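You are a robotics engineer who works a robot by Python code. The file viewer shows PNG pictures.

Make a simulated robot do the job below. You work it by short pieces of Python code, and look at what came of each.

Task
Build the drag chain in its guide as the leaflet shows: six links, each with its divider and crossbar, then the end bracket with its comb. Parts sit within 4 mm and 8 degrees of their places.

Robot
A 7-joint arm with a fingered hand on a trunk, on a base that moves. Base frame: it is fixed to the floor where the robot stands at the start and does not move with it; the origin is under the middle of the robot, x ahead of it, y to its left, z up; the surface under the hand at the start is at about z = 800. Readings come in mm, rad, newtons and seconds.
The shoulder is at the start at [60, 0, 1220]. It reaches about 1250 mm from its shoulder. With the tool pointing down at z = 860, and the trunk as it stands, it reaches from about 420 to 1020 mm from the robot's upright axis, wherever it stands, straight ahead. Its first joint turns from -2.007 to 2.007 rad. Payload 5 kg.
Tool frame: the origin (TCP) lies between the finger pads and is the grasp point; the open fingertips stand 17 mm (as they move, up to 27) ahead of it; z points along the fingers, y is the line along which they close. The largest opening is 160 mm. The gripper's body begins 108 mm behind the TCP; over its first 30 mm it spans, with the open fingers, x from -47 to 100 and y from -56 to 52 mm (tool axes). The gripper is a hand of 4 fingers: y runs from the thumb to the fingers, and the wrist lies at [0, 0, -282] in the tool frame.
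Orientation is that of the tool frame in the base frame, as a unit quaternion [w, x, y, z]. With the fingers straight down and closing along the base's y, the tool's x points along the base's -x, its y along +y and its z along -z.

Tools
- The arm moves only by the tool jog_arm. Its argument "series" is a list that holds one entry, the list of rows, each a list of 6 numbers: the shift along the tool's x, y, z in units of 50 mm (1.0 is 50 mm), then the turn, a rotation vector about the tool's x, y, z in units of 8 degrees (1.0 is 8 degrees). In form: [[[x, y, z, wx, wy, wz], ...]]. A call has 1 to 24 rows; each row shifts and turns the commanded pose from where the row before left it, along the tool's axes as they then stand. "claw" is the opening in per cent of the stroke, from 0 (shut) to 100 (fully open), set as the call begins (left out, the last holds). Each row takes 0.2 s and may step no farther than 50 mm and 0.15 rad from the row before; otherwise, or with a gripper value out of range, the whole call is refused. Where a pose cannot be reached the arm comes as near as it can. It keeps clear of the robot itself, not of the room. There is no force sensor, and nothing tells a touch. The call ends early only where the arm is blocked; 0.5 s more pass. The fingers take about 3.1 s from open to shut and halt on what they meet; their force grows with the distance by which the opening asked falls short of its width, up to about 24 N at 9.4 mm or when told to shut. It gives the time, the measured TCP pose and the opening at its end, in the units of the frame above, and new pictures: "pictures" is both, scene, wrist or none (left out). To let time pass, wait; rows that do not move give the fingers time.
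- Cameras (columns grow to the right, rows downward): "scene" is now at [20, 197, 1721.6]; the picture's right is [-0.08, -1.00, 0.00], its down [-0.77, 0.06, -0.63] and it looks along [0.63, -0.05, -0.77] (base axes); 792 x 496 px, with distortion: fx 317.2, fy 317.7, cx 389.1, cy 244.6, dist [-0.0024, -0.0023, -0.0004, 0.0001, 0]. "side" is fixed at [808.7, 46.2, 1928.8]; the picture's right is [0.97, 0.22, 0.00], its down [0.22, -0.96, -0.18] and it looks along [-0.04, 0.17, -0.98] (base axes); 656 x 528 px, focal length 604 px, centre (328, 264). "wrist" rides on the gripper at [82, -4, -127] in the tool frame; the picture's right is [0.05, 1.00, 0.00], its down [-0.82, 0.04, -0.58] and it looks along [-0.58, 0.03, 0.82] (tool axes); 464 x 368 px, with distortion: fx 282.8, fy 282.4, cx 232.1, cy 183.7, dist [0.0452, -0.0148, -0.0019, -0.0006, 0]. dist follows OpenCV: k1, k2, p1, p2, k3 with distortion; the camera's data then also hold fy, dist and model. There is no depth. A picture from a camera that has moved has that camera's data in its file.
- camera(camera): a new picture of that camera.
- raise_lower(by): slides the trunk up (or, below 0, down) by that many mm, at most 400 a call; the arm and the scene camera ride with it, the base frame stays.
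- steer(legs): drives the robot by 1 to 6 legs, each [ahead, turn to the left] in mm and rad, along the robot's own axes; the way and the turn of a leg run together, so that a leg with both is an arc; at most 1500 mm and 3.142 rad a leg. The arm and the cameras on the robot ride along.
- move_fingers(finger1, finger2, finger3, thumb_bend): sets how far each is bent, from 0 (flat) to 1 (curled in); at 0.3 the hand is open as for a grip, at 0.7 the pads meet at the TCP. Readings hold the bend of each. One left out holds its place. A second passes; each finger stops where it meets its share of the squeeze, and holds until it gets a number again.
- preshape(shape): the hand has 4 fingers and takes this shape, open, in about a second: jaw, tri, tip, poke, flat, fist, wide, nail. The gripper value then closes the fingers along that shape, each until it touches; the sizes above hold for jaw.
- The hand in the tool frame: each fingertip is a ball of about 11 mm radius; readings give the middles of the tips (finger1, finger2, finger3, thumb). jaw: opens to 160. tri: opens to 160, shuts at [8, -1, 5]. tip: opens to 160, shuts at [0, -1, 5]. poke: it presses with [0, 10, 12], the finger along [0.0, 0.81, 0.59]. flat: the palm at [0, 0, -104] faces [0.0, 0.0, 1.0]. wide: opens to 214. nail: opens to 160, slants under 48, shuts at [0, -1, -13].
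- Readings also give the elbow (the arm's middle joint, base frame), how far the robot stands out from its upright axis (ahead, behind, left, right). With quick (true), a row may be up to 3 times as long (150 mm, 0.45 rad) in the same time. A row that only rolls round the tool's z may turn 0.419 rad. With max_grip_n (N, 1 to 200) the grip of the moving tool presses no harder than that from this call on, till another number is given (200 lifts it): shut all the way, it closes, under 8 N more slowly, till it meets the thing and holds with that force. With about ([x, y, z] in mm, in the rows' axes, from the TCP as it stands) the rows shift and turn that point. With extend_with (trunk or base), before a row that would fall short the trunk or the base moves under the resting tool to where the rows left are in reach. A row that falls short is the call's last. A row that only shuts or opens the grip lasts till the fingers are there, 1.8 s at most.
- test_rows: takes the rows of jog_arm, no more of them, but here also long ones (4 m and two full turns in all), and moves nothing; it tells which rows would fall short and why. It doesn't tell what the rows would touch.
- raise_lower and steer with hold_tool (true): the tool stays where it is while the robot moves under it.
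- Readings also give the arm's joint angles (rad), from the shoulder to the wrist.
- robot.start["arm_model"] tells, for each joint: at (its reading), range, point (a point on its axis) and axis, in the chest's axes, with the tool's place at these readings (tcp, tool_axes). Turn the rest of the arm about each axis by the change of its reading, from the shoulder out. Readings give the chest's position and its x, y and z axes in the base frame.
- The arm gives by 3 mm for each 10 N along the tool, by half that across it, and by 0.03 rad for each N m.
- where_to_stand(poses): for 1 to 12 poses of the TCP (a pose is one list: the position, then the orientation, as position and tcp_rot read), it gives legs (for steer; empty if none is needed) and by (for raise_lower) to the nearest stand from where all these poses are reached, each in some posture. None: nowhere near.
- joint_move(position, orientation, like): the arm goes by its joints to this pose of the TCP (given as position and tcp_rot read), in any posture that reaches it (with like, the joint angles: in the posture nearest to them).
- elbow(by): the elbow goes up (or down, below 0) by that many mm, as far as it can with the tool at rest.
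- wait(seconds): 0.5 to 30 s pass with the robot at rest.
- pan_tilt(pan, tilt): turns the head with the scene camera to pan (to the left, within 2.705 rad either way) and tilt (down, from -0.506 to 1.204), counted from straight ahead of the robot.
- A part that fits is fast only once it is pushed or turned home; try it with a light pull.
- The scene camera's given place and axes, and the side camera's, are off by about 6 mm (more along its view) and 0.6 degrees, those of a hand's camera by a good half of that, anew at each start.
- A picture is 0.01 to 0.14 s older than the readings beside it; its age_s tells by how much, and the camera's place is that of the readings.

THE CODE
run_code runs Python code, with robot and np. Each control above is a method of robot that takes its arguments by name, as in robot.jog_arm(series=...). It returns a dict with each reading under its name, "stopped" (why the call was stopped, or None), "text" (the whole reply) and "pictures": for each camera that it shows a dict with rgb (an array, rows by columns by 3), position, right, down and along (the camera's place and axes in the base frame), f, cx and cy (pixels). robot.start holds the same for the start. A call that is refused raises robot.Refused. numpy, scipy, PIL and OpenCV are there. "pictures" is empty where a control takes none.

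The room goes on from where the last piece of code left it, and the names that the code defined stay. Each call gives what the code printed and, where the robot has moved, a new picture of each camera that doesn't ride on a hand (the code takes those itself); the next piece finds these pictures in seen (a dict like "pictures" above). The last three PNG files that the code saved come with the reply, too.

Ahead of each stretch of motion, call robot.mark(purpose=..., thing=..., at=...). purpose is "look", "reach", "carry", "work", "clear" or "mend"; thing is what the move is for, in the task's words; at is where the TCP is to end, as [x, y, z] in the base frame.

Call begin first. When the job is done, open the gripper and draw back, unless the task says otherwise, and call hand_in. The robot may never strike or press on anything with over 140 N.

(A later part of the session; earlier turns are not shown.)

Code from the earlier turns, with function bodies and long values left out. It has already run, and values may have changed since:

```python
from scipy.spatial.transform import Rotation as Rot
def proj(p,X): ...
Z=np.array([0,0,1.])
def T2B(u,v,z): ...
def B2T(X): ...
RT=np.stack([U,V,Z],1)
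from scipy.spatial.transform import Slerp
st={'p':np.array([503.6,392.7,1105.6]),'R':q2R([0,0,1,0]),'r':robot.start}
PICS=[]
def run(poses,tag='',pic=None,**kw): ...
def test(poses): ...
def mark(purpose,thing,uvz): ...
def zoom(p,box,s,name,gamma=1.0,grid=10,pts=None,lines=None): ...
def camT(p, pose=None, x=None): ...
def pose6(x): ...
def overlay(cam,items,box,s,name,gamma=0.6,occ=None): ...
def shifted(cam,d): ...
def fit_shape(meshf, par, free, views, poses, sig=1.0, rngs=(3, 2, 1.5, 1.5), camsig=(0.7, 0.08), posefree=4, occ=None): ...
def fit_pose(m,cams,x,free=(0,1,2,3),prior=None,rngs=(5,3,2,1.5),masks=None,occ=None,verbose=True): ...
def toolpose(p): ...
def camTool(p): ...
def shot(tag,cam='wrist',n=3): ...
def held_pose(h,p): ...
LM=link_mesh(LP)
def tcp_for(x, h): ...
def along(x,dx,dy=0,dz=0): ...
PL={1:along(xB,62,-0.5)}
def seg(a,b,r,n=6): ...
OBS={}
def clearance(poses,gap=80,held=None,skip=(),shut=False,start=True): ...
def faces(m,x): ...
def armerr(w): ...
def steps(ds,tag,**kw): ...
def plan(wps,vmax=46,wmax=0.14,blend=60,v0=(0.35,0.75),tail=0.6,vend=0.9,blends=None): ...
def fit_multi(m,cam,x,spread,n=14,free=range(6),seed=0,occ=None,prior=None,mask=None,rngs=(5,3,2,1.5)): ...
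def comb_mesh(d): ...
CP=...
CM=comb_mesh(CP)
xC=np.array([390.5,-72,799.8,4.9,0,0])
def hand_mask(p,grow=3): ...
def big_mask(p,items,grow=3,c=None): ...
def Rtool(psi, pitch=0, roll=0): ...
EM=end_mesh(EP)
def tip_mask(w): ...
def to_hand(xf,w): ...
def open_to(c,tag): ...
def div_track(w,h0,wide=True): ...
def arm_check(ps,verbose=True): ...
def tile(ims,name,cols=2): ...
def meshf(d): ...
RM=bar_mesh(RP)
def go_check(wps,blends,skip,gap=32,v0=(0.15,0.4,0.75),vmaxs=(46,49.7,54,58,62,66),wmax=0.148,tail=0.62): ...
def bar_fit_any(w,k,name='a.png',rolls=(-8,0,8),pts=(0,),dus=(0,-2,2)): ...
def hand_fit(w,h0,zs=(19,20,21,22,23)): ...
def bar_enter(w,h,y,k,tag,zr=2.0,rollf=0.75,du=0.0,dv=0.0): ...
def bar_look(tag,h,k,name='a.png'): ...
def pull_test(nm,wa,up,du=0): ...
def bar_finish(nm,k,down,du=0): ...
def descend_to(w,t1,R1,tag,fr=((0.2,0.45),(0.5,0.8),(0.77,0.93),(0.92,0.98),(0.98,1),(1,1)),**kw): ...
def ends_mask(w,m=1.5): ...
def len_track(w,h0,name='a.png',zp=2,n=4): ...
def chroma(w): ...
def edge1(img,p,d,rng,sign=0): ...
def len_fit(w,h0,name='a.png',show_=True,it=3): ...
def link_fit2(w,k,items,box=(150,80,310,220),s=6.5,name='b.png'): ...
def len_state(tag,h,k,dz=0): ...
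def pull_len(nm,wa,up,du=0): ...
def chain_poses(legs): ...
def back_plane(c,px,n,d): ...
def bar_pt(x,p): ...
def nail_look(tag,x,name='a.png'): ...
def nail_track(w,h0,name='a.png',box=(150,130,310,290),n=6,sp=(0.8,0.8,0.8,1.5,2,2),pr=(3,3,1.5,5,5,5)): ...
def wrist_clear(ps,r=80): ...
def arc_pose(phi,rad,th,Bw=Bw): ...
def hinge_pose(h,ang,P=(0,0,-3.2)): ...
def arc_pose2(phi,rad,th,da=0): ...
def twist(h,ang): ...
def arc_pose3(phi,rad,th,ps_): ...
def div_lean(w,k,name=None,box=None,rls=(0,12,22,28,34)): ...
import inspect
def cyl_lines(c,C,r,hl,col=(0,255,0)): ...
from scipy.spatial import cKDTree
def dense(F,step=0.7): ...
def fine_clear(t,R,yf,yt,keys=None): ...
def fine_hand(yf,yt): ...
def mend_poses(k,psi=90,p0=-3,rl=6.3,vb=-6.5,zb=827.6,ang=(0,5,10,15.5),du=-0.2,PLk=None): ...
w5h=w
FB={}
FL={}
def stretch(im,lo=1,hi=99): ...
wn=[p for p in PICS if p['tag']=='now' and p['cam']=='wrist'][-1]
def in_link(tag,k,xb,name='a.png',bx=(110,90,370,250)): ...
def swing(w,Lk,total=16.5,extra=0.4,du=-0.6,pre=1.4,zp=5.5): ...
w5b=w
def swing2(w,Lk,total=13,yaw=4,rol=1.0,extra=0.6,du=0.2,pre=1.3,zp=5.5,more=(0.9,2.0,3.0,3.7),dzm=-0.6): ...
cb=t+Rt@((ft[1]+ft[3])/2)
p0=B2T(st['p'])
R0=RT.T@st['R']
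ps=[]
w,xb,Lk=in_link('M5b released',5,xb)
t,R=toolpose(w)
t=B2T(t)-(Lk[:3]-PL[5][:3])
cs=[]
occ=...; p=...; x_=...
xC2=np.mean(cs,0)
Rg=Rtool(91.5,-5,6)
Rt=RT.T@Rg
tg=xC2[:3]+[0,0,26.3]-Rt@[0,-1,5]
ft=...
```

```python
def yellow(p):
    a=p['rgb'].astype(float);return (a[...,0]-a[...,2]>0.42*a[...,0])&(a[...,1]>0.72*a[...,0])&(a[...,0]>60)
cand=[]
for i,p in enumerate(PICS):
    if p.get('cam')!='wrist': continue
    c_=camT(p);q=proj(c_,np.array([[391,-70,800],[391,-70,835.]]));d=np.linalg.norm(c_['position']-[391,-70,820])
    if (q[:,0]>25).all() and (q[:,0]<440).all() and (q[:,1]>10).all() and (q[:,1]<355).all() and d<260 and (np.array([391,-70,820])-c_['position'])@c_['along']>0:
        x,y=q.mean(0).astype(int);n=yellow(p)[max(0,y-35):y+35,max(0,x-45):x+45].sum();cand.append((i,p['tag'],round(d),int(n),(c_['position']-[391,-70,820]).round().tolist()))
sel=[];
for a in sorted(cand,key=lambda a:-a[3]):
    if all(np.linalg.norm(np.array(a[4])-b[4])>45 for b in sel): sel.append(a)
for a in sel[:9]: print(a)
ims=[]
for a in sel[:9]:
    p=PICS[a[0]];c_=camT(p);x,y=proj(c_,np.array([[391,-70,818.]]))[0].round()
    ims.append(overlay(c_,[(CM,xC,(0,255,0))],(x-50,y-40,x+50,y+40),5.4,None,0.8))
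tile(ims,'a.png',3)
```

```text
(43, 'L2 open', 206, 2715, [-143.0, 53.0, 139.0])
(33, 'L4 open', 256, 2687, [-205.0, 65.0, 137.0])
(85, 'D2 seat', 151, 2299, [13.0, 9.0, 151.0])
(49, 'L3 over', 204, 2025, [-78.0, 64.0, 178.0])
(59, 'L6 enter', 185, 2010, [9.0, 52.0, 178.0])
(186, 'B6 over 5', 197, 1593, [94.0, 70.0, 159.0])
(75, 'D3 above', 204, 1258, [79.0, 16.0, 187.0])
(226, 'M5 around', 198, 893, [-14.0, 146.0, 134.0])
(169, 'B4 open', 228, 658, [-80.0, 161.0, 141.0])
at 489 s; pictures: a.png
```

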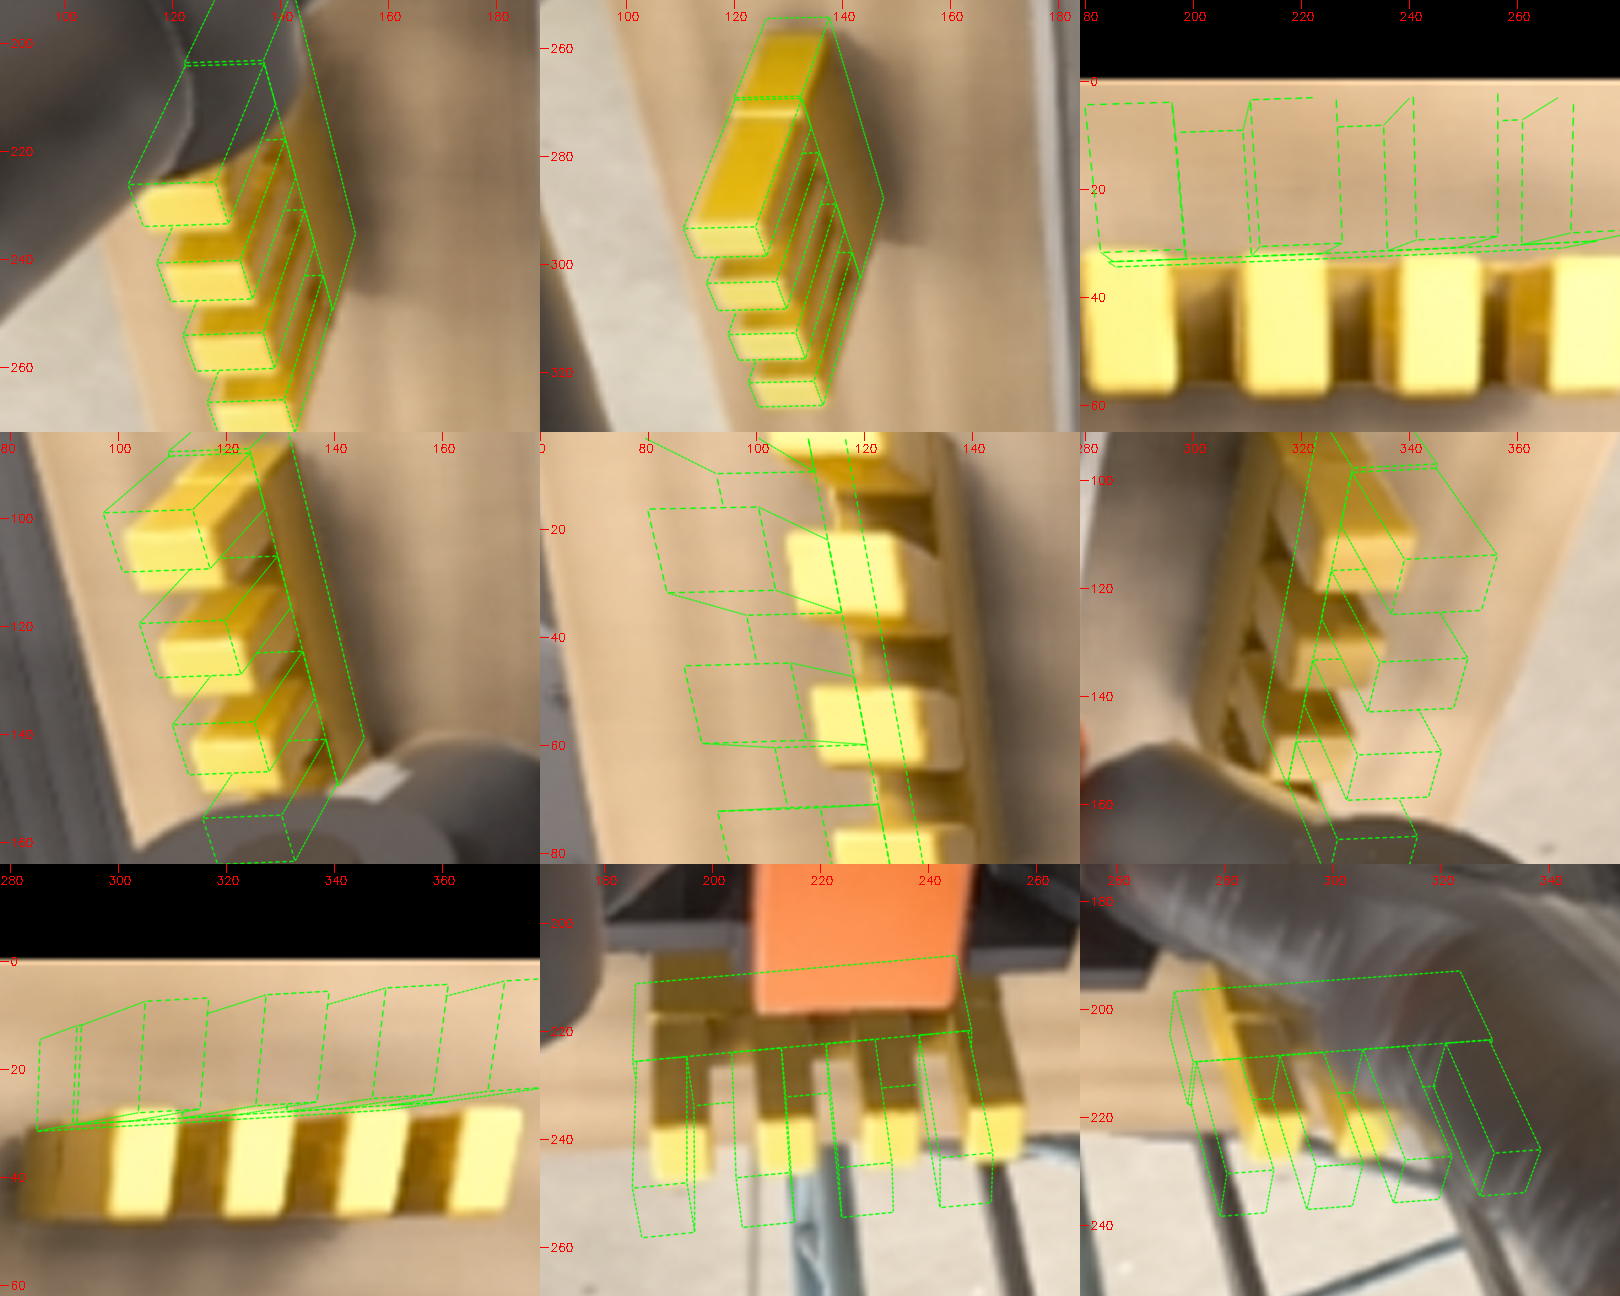

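```python
cs=[]
for p in (PICS[85],PICS[75],PICS[186],wn,w5h,w5b,[q for q in PICS if q['tag']=='M5b around'][-1]):
    c_=camT(p);occ=np.vstack([faces(LM,PL[k]) for k in(4,5,6)]+[faces(RM,FB[5])])
    x_=fit_multi(CM,c_,np.array([392,-62,799.8,2.5,0,0]),[1.5,1.5,0,2,0,0],free=(0,1,3),n=7,mask=hand_mask(p),occ=occ,prior=[4,4,1,5,1,1],rngs=(3,2,1.2));cs.append(x_)
xC2=np.mean(cs[-3:],0);print(xC2)
overlay(camT(p),[(CM,x_,(0,255,0))],(170,180,290,270),9,'a.png',0.7,occ=occ);
```

```text
best [391.05 -61.39 799.8    1.48   0.     0.  ] score 7.79
best [391.97 -61.64 799.8    2.76   0.     0.  ] score 7.76
best [392.24 -62.16 799.8    1.95   0.     0.  ] score 5.73
best [392.5  -62.26 799.8    2.     0.     0.  ] score 7.73
best [393.05 -61.81 799.8    2.25   0.     0.  ] score 5.74
best [393.04 -62.06 799.8    3.34   0.     0.  ] score 5.83
best [393.16 -60.82 799.8    2.65   0.     0.  ] score 6.67
[393.08 -61.56 799.8    2.75   0.     0.  ]
at 489 s; pictures: a.png
```

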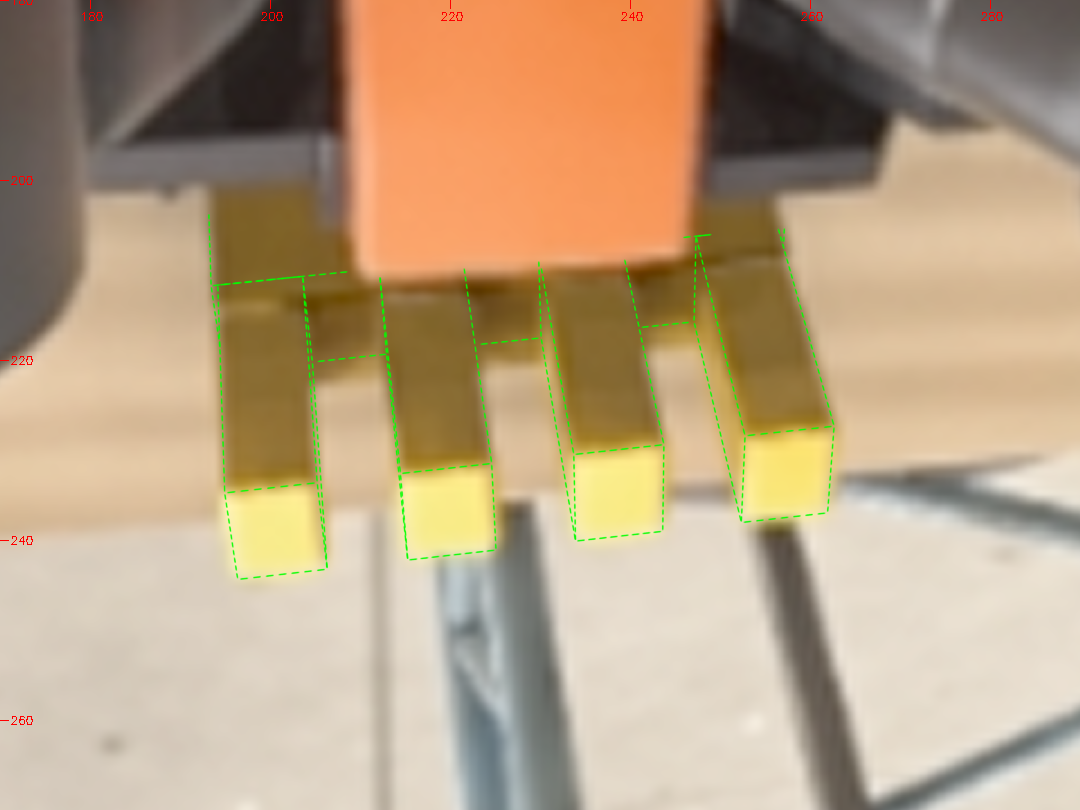

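```python
xC=np.array([393.0,-61.7,799.8,2.4,0,0]);OBS['comb']=(xC.copy(),(22,4.7),35)
Rg=Rtool(89,4,8);Rt=RT.T@Rg;tg=xC[:3]+[0,0,26.0]-Rt@[0,-1,5];print('grip tcp',tg)
for ft in([30,124,-14],[30,105,0],[30,95,5],[0,32,6],[0,-34,4]): print(ft,(tg+Rt@ft).round(1))
p0=B2T(st['p']);R0=st['R'].copy()
up=[(T2B(*(p0+d)),R0) for d in([0.1,-0.2,1.0],[0.2,-0.5,2.5],[0.2,-0.8,4.5],[-0.3,-1,8],[-0.7,-1,15],[-0.7,-1,25],[-0.7,-1.5,35])]
sv=(st['p'],st['R']);st['p'],st['R']=up[-1]
hov=tg+[0,0,27]
ps=plan([(np.array([392,-25,876.]),Rtool(90,-7,8)),(hov+[0,3,11],Rtool(89,2,8)),(hov,Rg)],vmax=24,wmax=0.085,blends=[12,8],v0=(0.45,0.8),tail=0.6);st['p'],st['R']=sv
print(len(ps),clearance(ps,gap=56,skip=('chain',),start=False));arm_check(up+ps+[(T2B(*tg),Rg)]);print(test(up+ps+[(T2B(*tg),Rg)]).split('\n')[0])
off=np.array([0.7,2.5,0.6])
print([min(float(v.split()[0]) for v in fine_clear(B2T(p)-off,R,38.5,-40.5).values()) for p,R in ps+[(T2B(*tg),Rg)]])
```

```text
grip tcp [393.29 -62.06 830.88]
[30, 124, -14] [514.6 -36.4 864. ]
[30, 105, 0] [497.8 -35.  847.5]
[30, 95, 5] [488.6 -34.4 841.2]
[0, 32, 6] [425.8 -62.5 829.4]
[0, -34, 4] [360.2 -60.9 822.2]
8 {'leaflet': (52.4, 0, [84.0, -4.0, -135.0]), 'forearm': (139.5, 0, None), 'comb': (8.8, 7, [0.0, -40.0, 4.0])}
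forearm (105.3, 0) end q [-0.3   0.78  0.45  2.45  1.55 -0.47  0.65] margin [1.65 1.02 1.79 0.1  0.61 1.19 2.35] min|j6| 0.47 max step [0.11 0.06 0.09 0.08 0.15 0.09 0.23] elbow [ 486.  -23. 1549.]
every row is in reach
[7.9, 11.3, 12.9, 18.8, 22.6, 22.4, 22.3, 22.3, 15.3]
at 489 s; pictures: scene, side
```

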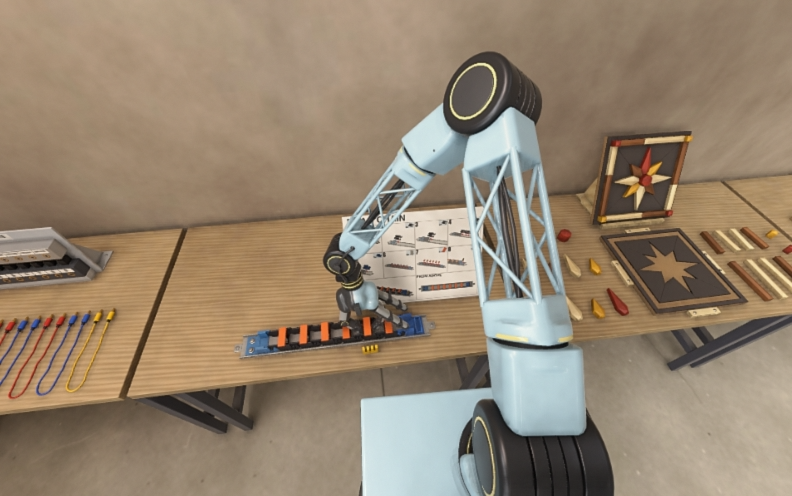

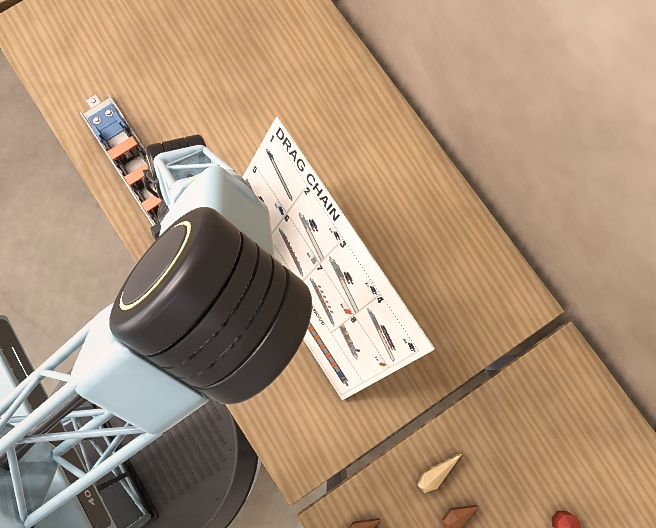

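```python
mark('clear','divider of link 5',B2T(up[-1][0]))
run(up,'out of link 5',claw=17)
mark('reach','comb',tg)
run(ps,'to comb',claw=35)
w=shot('C hover');print(w['r']['fingertips'],armerr(w))
c=camT(w);hm=hand_mask(w)
xf=fit_multi(CM,c,xC,[1.5,1.5,0,2,0,0],free=(0,1,3),n=7,mask=hm,prior=[4,4,1,5,1,1],rngs=(3,2,1.2))
overlay(c,[(CM,xf,(0,255,0))],(150,90,310,200),8,'a.png',0.7)
zoom(w,(0,0,464,368),2.4,'b.png',0.55,20);
```

```text
[out of link 5] t=490.5 at [390.43   1.97 867.  ] err [ 0.27  0.34 -1.12] ang [ 0.14 -0.18  0.13] gap 27.4 stopped None
[to comb] t=492.4 at [390.86 -63.62 859.4 ] err [-2.42 -1.56  1.52] ang [-0.39  0.02 -0.12] gap 54.0 stopped None
[[29.8, 121.7, -11.9], [-0.8, 38.1, 7.4], [-30.3, 124.5, -15.6], [-0.3, -40.9, 5.1]] [-2.06 -2.16  1.44]
best [393.27 -62.15 799.8    2.09   0.     0.  ] score 5.28
at 492 s; pictures: scene, side, a.png, b.png
```

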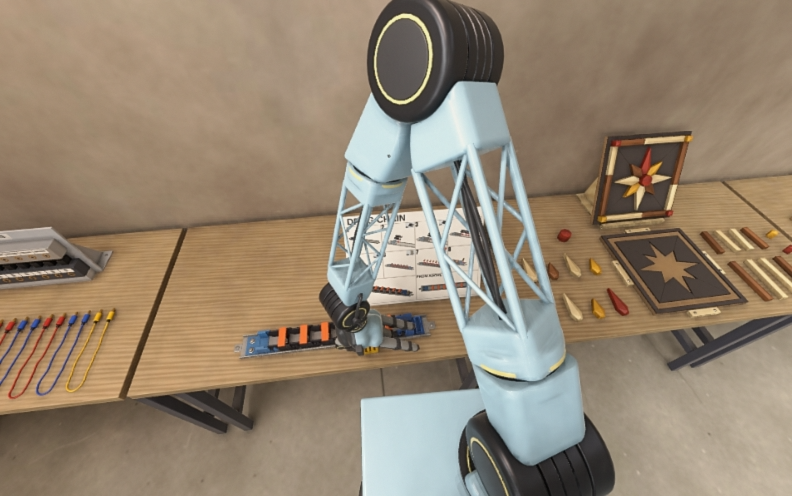

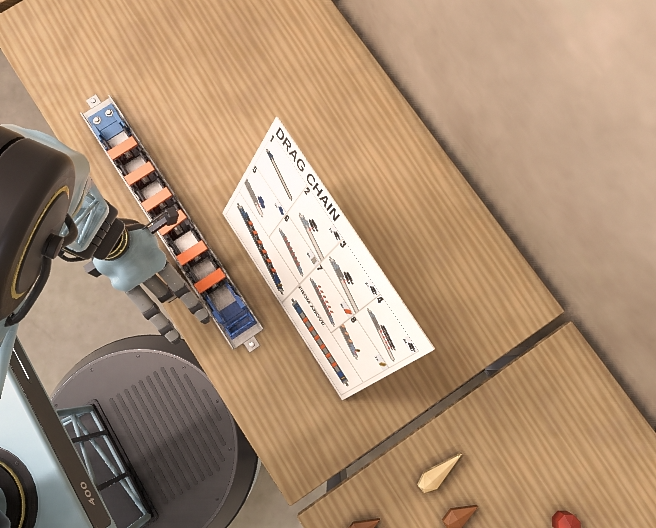

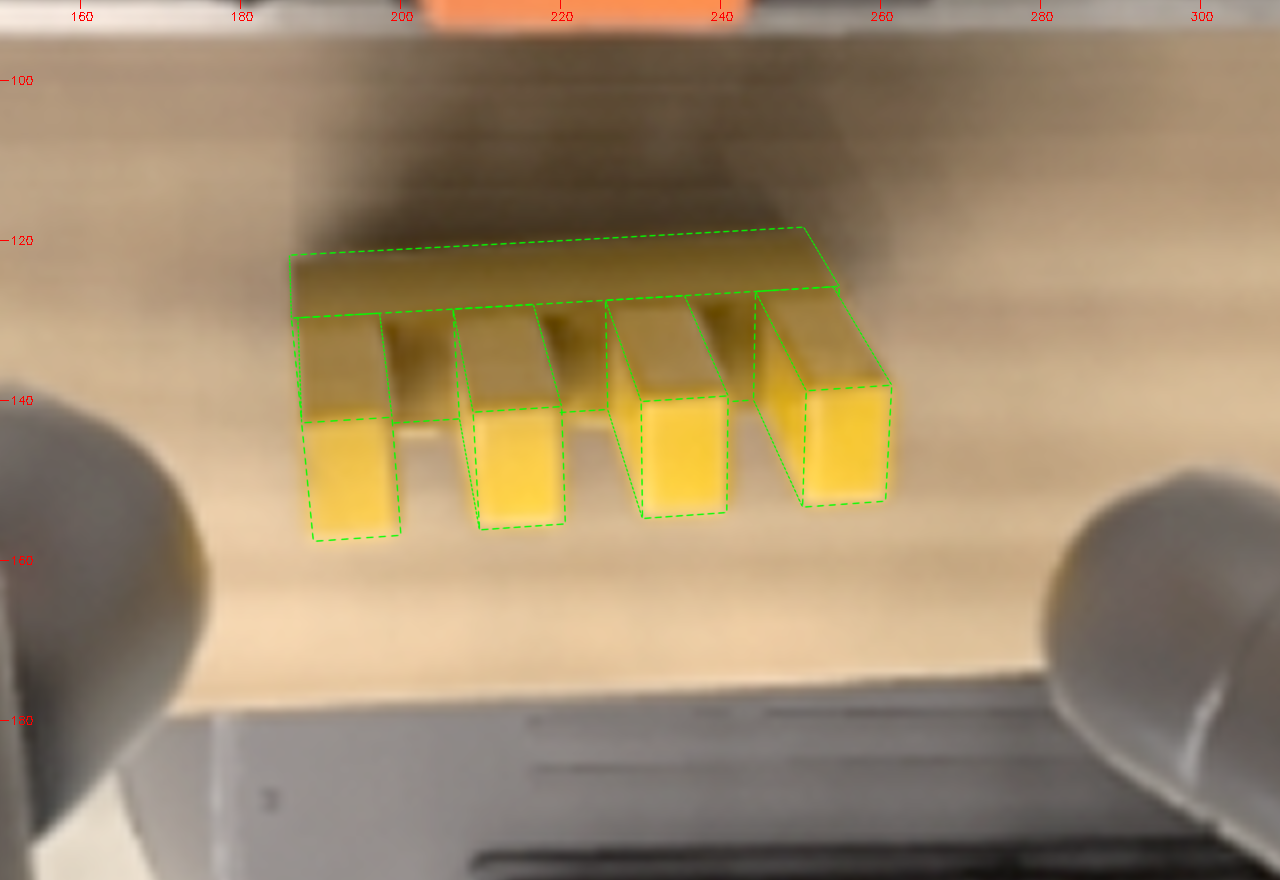

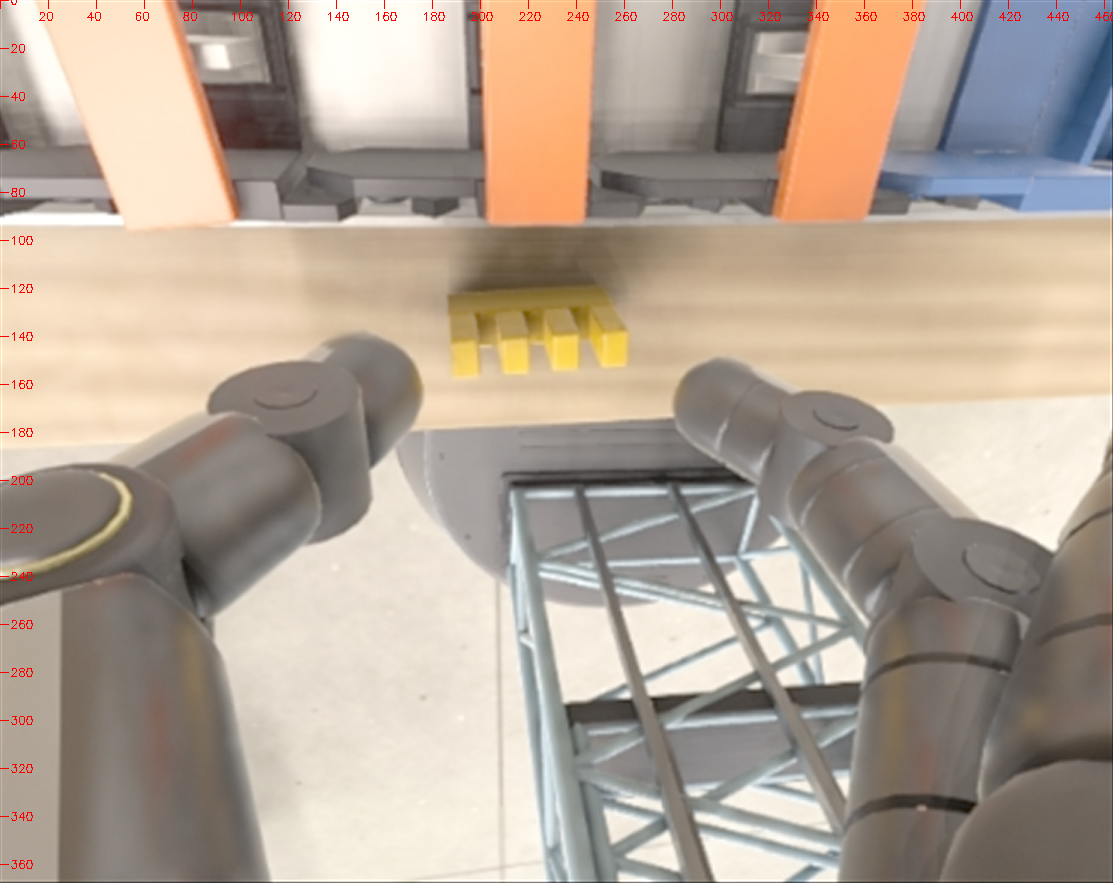

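```python
wC0=w;Rg=Rtool(89,4,8);Rt=RT.T@Rg;tg=xf[:3]+[0,0,26.0]-Rt@[0,-1.5,5]
mark('reach','comb',tg)
descend_to(w,tg,Rg,'C down',fr=((0.18,0.6),(0.48,0.95),(0.76,1),(0.92,1),(1,1)))
w=shot('C down');print(w['r']['fingertips'],armerr(w))
c=camT(w);hm=hand_mask(w)
xf=fit_multi(CM,c,xf,[1,1,0,1,0,0],free=(0,1,3),n=7,mask=hm,prior=[4,4,1,5,1,1],rngs=(3,2,1.2))
t,R=toolpose(w);tc,Rc_=pose6(xf)
for ft in([0,31.5,6.5],[0,-34,4.5],[30,105,0]): print(ft,'in comb',(Rc_.T@(B2T(t+R@ft)-tc)).round(1),B2T(t+R@ft).round(1))
overlay(c,[(CM,xf,(0,255,0))],(150,110,310,220),8,'a.png',0.7);
```

```text
move [  2.82   1.7  -28.37] [ 0.37 -0.01  0.13]
[C down] t=493.8 at [395.39 -61.43 827.  ] err [-0.72 -1.06 -2.51] ang [-0.3  -0.07 -0.07] gap 54.0 stopped None
[[29.8, 121.7, -11.9], [-0.8, 38.1, 7.4], [-30.3, 124.5, -15.6], [-0.3, -40.9, 5.1]] [-0.62 -0.95 -1.24]
best [394.47 -61.91 799.8    2.34   0.     0.  ] score 4.94
[0, 31.5, 6.5] in comb [33.1 -1.2 26.5] [427.6 -61.8 826.3]
[0, -34, 4.5] in comb [-31.9   3.2  19.3] [362.5 -60.  819.1]
[30, 105, 0] in comb [106.5  23.2  45.3] [500.  -34.4 845.1]
at 494 s; pictures: scene, side, a.png
```

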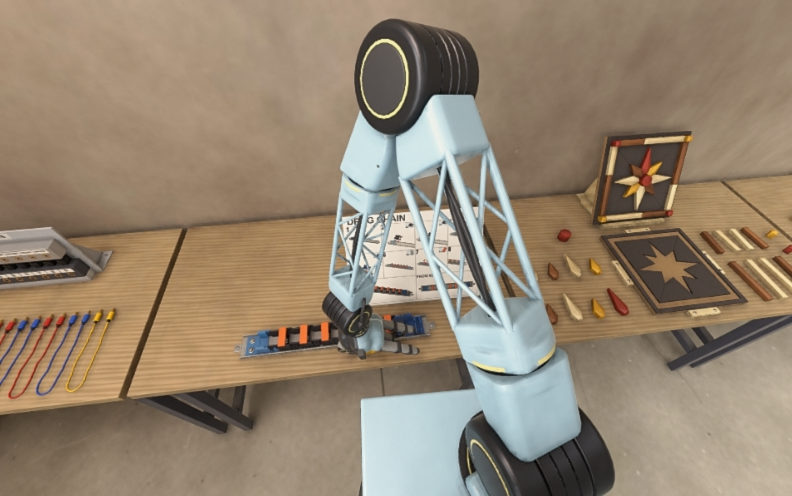

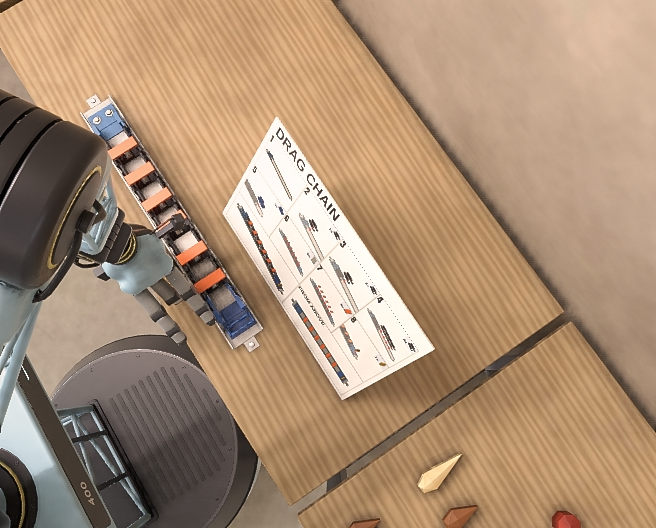

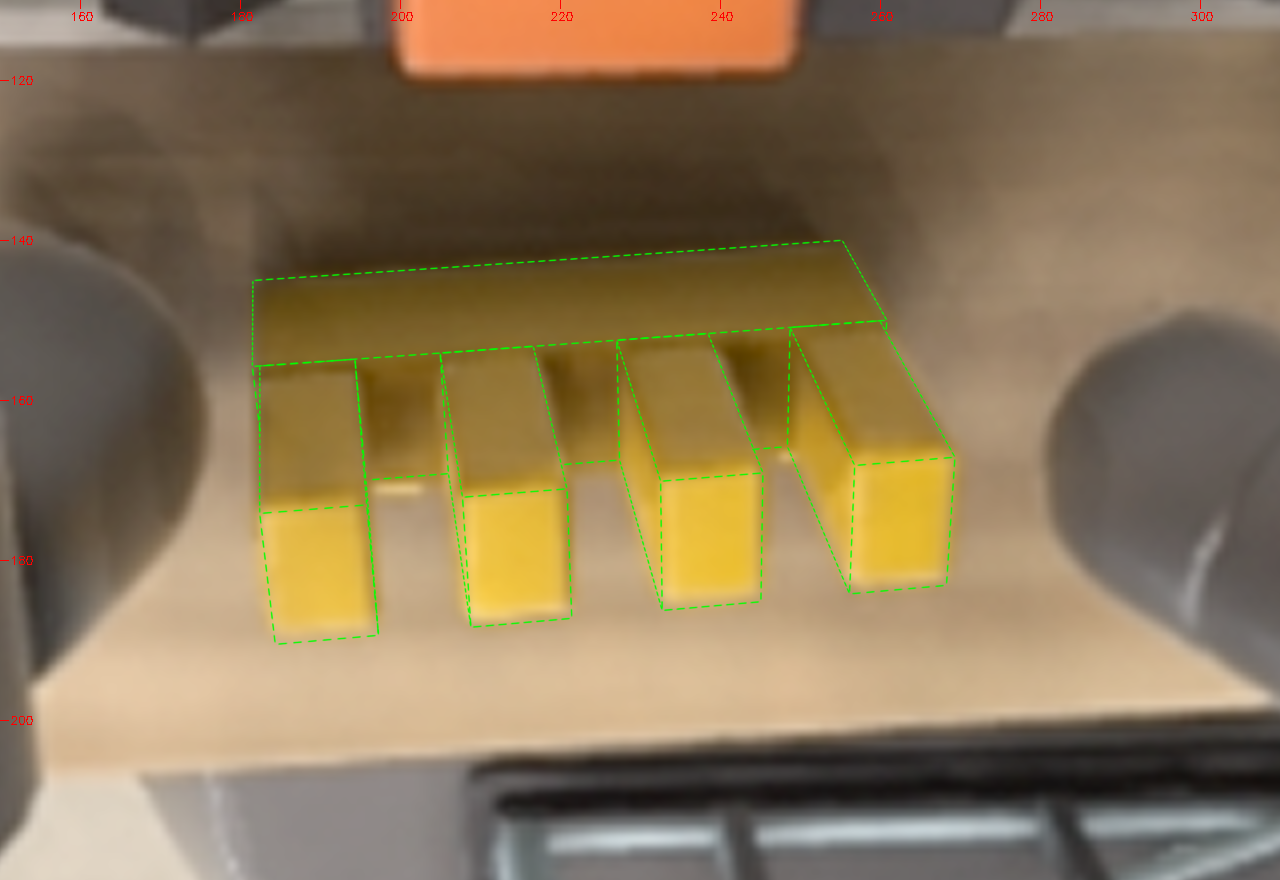

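```python
wC1=w
steps([(-0.3,-1.0,2.6)],'C trim')
w=shot('C trim');c=camT(w);hm=hand_mask(w)
xf=fit_multi(CM,c,xf,[0.7,0.7,0,1,0,0],free=(0,1,3),n=5,mask=hm,prior=[4,4,1,5,1,1],rngs=(3,2,1.2))
t,R=toolpose(w);tc,Rc_=pose6(xf);Pc=[Rc_.T@(B2T(t+R@ft)-tc) for ft in([0,31.5,6.5],[0,-34,4.5])];print(np.round(Pc,1),B2T(t+R@[30,105,0]).round(1))
wC2=w;hC0=to_hand(xf,w);print('h0',hC0)
if abs(Pc[0][1])<3.3 and abs(Pc[1][1])<3.3 and Pc[1][2]>20 and Pc[0][2]<31.5:
    mark('carry','comb',B2T(st['p'])+[0,0,30])
    steps([(0,0,0),(0,0,0),(0,0,0),(0,0,1.5),(0,-0.5,7),(0,-1,17),(0,-1,27),(0,-1,32)],'C pinch+lift',claw=0,max_grip_n=9);print(st['r']['bend'],st['r']['fingertips'])
    w=shot('C lifted');zoom(w,(110,90,350,240),5,'a.png',0.7,20)
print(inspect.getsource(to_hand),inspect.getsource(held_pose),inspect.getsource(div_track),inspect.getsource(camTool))
```

```text
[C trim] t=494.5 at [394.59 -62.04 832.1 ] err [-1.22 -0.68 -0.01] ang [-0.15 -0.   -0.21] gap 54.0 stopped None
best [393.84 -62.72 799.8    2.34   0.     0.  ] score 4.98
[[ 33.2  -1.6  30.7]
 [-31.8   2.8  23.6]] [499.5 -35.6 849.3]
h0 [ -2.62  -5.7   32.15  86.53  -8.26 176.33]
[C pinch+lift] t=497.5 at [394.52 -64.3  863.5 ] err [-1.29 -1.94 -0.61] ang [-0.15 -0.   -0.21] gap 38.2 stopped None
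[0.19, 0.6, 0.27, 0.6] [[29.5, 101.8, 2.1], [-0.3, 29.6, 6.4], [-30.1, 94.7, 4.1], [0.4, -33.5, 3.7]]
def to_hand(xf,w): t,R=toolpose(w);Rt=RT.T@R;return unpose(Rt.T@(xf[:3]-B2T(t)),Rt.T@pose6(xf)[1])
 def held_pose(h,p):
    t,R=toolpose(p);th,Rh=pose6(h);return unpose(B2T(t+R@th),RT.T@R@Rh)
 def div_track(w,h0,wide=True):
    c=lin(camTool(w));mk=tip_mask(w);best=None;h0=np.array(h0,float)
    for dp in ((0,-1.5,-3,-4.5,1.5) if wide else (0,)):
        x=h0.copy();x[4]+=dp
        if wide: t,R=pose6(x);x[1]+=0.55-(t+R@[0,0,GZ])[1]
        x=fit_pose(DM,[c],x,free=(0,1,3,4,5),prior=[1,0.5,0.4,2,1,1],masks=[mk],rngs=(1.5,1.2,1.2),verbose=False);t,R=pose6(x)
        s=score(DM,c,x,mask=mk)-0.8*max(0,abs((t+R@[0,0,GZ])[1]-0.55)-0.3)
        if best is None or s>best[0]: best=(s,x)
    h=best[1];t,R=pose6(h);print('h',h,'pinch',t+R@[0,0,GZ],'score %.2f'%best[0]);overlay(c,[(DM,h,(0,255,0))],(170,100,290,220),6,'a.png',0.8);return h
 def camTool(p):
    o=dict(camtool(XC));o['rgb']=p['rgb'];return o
at 497 s; pictures: scene, side, a.png
```

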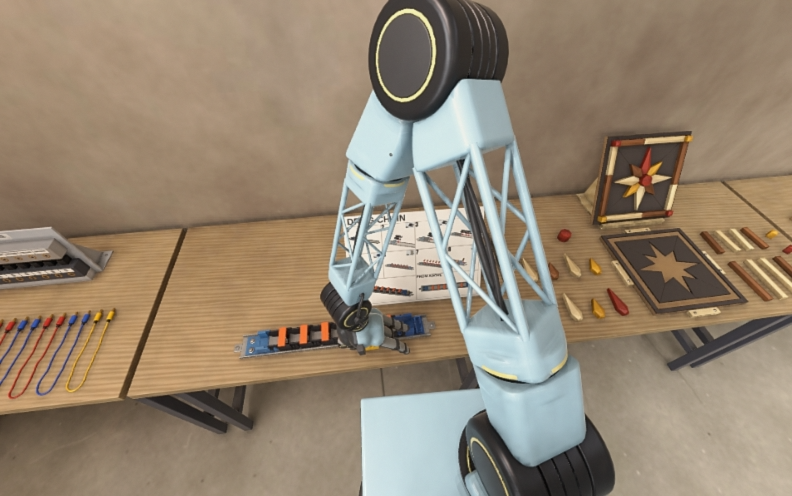

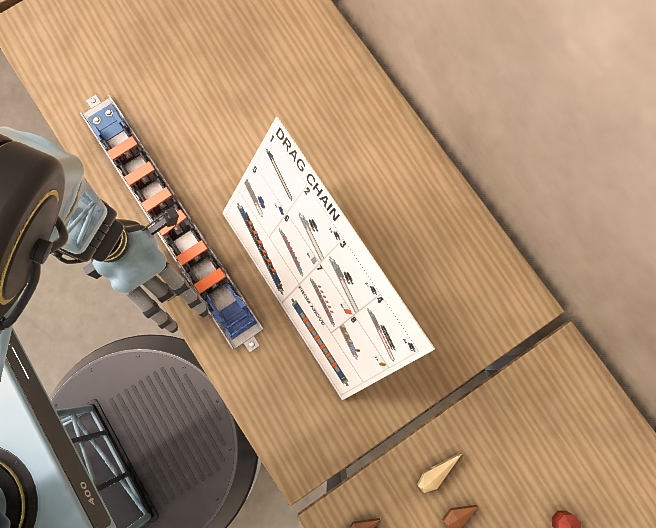

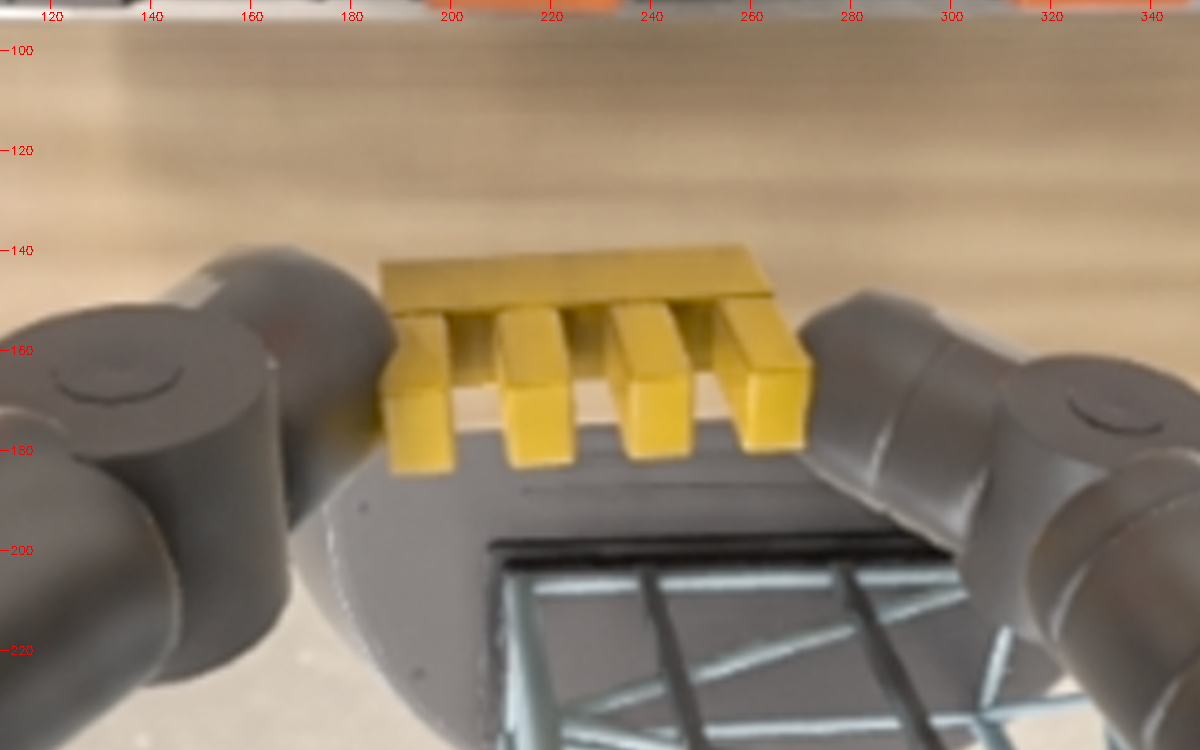

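```python
wL=w
vs=[PICS[85],PICS[75],PICS[186],wn,wC0,wC1,wC2,[q for q in PICS if q['tag']=='M5b around'][-1]]
occ=np.vstack([faces(LM,PL[k]) for k in(4,5,6)]+[faces(RM,FB[5])])
views=[(camT(p),0,hand_mask(p)) for p in vs]
par=dict(CP);par.update(t=5.2,l=22.3)
CP2,ps_,dv=fit_shape(comb_mesh,par,['l','t','b','h','tw','tp','tt'],views,[np.array([392.8,-61.9,799.8,2.2,0,0])],sig=1.0,occ=occ,camsig=(0.9,0.1))
print({k:round(float(v),2) for k,v in CP2.items()},ps_,dv[:,:3].round(1))
CM2=comb_mesh(CP2)
# pose in the hand just before the pinch, from the refined fit
c2=shifted(camT(wC2),dv[6]);x2=ps_[0]
ct=camTool(wC2);h0=fit_pose(CM2,[ct],hC0,free=(0,1,2,3,4,5),prior=[2,2,1,2,0.4,0.4],masks=[tip_mask(wC2)],rngs=(2,1.5,1.2));print('before',h0)
ct=camTool(wL);mk=tip_mask(wL);h1=h0+[0,2,0,0,0,0]
hC=fit_multi(CM2,ct,h1,[0.7,0.7,0.3,1,1,1.5],n=10,free=(0,1,2,3,4,5),prior=[2,3,0.8,3,3,5],mask=mk,rngs=(3,2,1.5,1.2))
print('held pose',held_pose(hC,wL))
th,Rh=pose6(hC)
for ft in(wL['r']['fingertips'][1],wL['r']['fingertips'][3]): print('tip in comb',Rh.T@(np.array(ft)-th))
tile([overlay(c2,[(CM2,x2,(0,255,0))],(165,125,290,200),9,None,0.7),overlay(ct,[(CM2,hC,(0,255,0))],(165,125,290,200),9,None,0.7)],'a.png',1)
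```

```text
{'l': 21.66, 't': 4.58, 'b': 15.95, 'h': 33.73, 'tw': 3.28, 'tp': 12.15, 'tt': 4.52} [array([393.29, -61.65, 801.84,   2.32,   0.  ,   0.  ])] [[-0.1 -0.3 -2. ]
 [ 0.9 -0.1  0.2]
 [ 0.2  1.1  0.9]
 [-0.2  0.3 -0. ]
 [ 0.3 -0.1 -0.1]
 [-0.9 -0.3  0.6]
 [-0.3  0.4 -0.3]
 [ 0.2 -2.1 -0.4]]
pose [ -1.58  -5.64  29.89  86.63  -8.31 176.53] n [296] med px 0.20
before [ -1.58  -5.64  29.89  86.63  -8.31 176.53]
best [ -1.68  -2.57  29.19  87.21  -7.25 175.97] score 6.45
held pose [397.35 -63.49 834.48   1.57  -1.02  -0.26]
tip in comb [29.07 -2.06 26.59]
tip in comb [-33.76   2.07  21.59]
at 497 s; pictures: a.png
```

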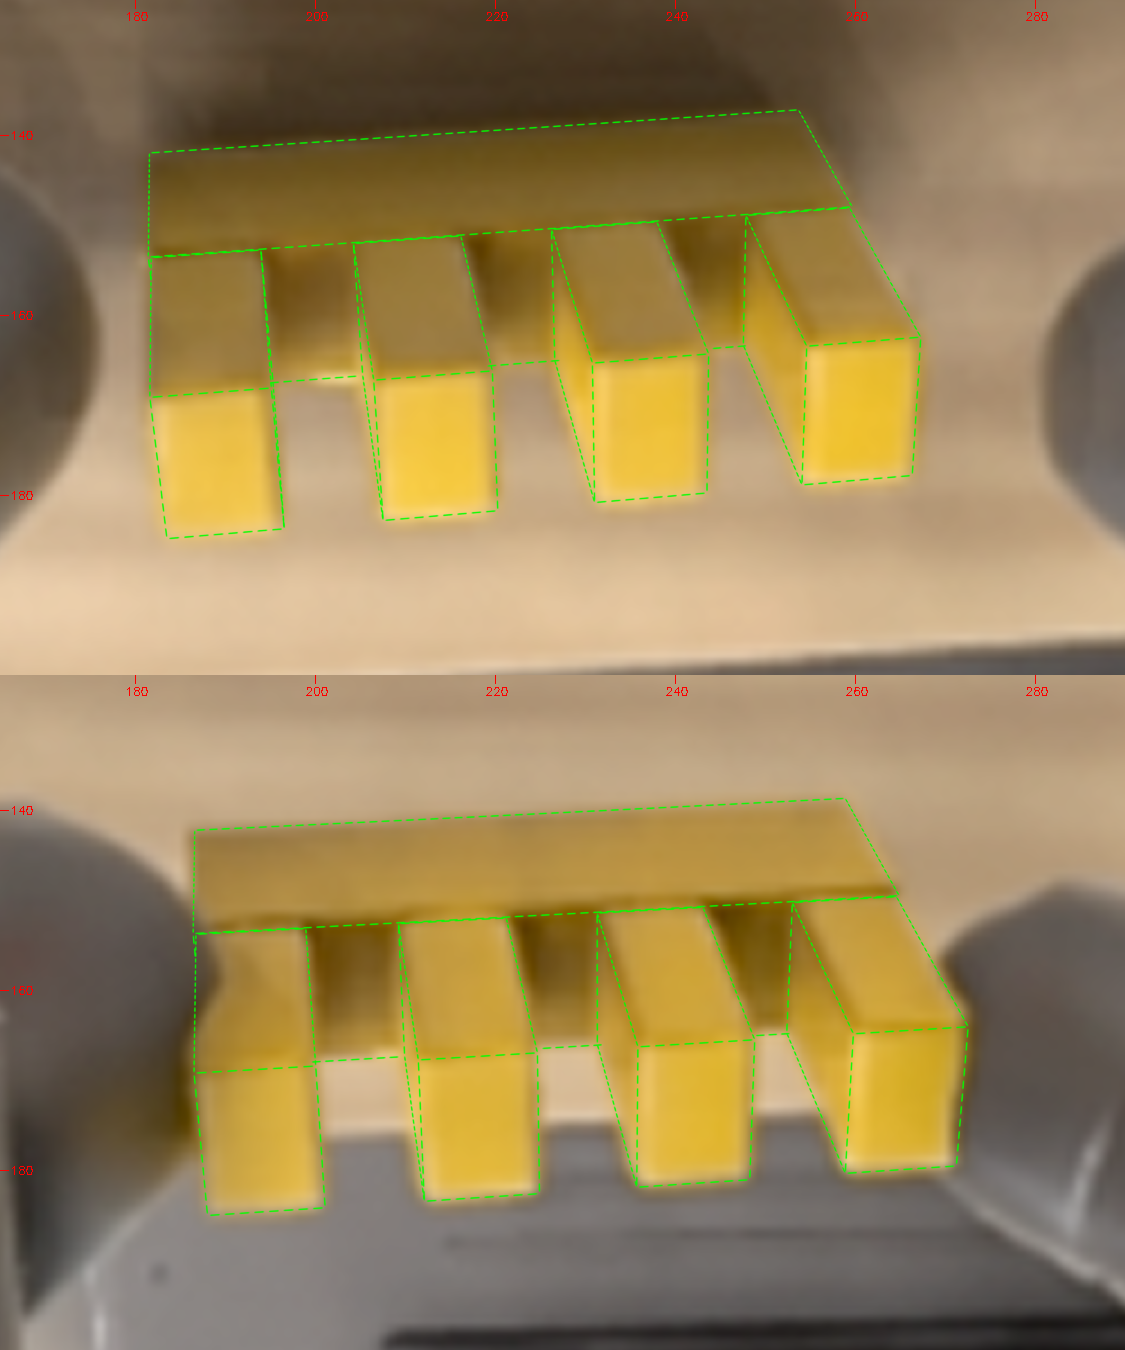

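```python
FE=np.array([514.3,-0.8,803.3,0,0,0])
xP=along(FE,31.2,0,19.5);xP[3]=-90
th_,Rh_=tcp_for(xP,hC);print(th_,np.degrees(np.arctan2(*(RT.T@Rh_)[[1,0],0])),(RT.T@Rh_)[:,2])
p0=B2T(st['p']);R0=st['R'].copy();sl=Slerp([0,1],Rot.from_matrix(np.array([R0,Rh_])));Rf=lambda f:sl([f]).as_matrix()[0]
ps,kw,cl,fa,ok=go_check([(p0+[22,4,20],Rf(0.13)),((500,-22,887),Rf(0.66)),(th_+[0,0,22],Rf(0.96)),(th_,Rh_)],[18,30,12],('chain','comb','guide end'),gap=43)
allP=np.vstack([dense(faces(EM,FE))]+[dense(faces(LM,FL[k])) for k in(4,5,6)]+[dense(faces(RM,FB[k])) for k in(4,5,6)]);kdA=cKDTree(allP)
CPts=dense(CM2.F,2.0);thh,Rhh=pose6(hC);CH=CPts@Rhh.T+thh
Sx=np.vstack([v for k,v in fine_hand(31,-34).items() if k!='idle']+[np.array(seg((x,95,5),(x,80,-55),11.5,6)) for x in(30,-30)])
for p,R in ps: print(B2T(p).round(0),'comb %.1f'%kdA.query(B2T(p+CH@R.T))[0].min(),'hand %.1f'%(kdA.query(B2T(p+Sx[:,:3]@R.T))[0]-Sx[:,3]).min())
```

```text
[544.99   0.25 852.12] -2.780071943013109 [ 0.07 -0.13 -0.99]
16 vmax 46 {'leaflet': (48.7, 16, [0.0, -62.0, -58.0])}
forearm (151.3, 15) end q [ 0.06  0.69  0.3   2.39  2.3  -0.33  1.03] margin [1.69 0.94 2.07 0.08 0.55 1.55 1.97] min|j6| 0.33 max step [0.04 0.02 0.03 0.02 0.07 0.02 0.06] elbow [ 622.  -34. 1578.]
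every row is in reach
[398. -62. 866.] comb 28.5 hand 25.5
[404. -61. 872.] comb 26.7 hand 23.4
[415. -58. 879.] comb 22.5 hand 22.8
[430. -53. 884.] comb 20.5 hand 21.7
[445. -46. 885.] comb 15.6 hand 24.0
[459. -40. 886.] comb 12.2 hand 21.9
[474. -34. 886.] comb 12.7 hand 21.3
[489. -27. 886.] comb 16.4 hand 22.0
[503. -20. 885.] comb 15.7 hand 25.6
[516. -14. 882.] comb 13.2 hand 21.8
[530.  -7. 879.] comb 9.8 hand 18.2
[544.  -0. 870.] comb 11.6 hand 15.6
[545.   0. 862.] comb 14.0 hand 12.5
[545.   0. 855.] comb 10.7 hand 10.2
[545.   0. 853.] comb 8.4 hand 9.8
[545.   0. 852.] comb 7.5 hand 9.6
at 497 s; pictures: scene, side
```

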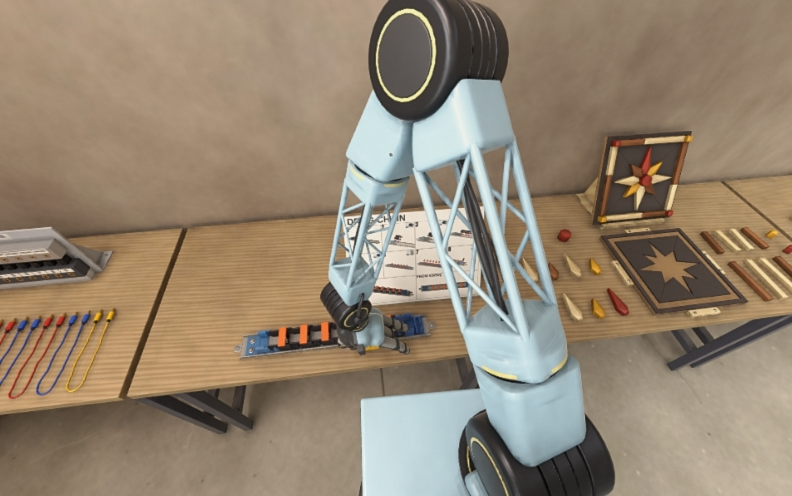

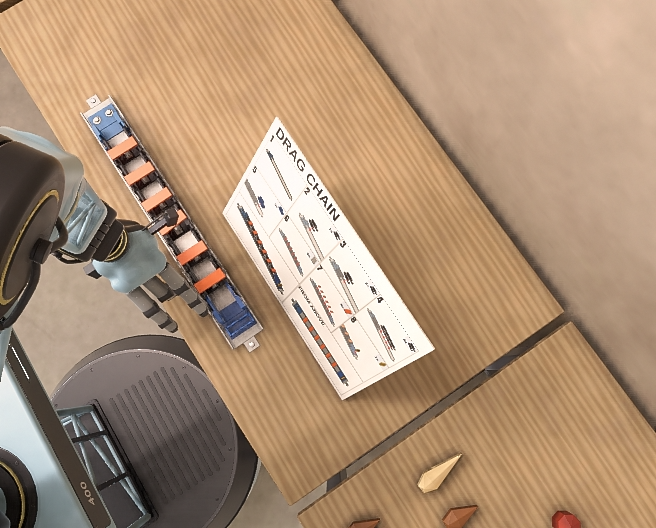

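```python
ps2=[(p+Z*dz,R) for (p,R),dz in zip(ps,[0,0,0,0.5,1,2,2,2,3,4,5,4,2,0.7,0.2,0])]
mark('carry','comb',th_-[0,0,16])
run(ps2,'C carry');print(st['r']['bend'],st['r']['fingertips'])
w=shot('C over');ct=camTool(w);mk=tip_mask(w)
hC=fit_multi(CM2,ct,hC,[0.5,0.5,0.3,1,1,1.5],n=10,free=(0,1,2,3,4,5),prior=[2,2,0.8,3,3,5],mask=mk,rngs=(3,2,1.5,1.2));xh=held_pose(hC,w);print('held pose',xh,armerr(w))
c=camT(w);hm=hand_mask(w)|big_mask(w,[faces(CM2,xh)],2,c)
FE=fit_multi(EM,c,FE,[1.2,1,0,0.5,0,0],n=8,free=(0,1,3),prior=[3,3,1,1,1,1],occ=faces(LM,FL[6]),mask=hm,rngs=(3,2,1.5,1.2))
overlay(c,[(EM,FE,(0,255,255)),(CM2,xh,(0,255,0))],(150,95,310,245),7,'a.png',0.7,occ=np.vstack([faces(CM2,xh),faces(EM,FE)]))
zoom(w,(0,0,464,368),2.6,'b.png',0.6,20);
```

```text
[C carry] t=501.1 at [543.54   0.1  851.4 ] err [-1.45 -0.15 -0.72] ang [-0.28 -0.09 -0.03] gap 38.2 stopped None
[0.19, 0.6, 0.27, 0.6] [[29.5, 101.8, 2.1], [-0.3, 29.6, 6.4], [-30.1, 94.7, 4.1], [0.4, -33.5, 3.7]]
best [ -1.24  -2.84  28.68  87.39  -8.11 176.35] score 6.34
held pose [545.02  -1.33 823.22 -90.17   0.64   0.43] [-0.92 -0.72 -0.09]
best [513.83  -0.56 803.3   -0.26   0.     0.  ] score 6.48
at 501 s; pictures: scene, side, a.png, b.png
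```

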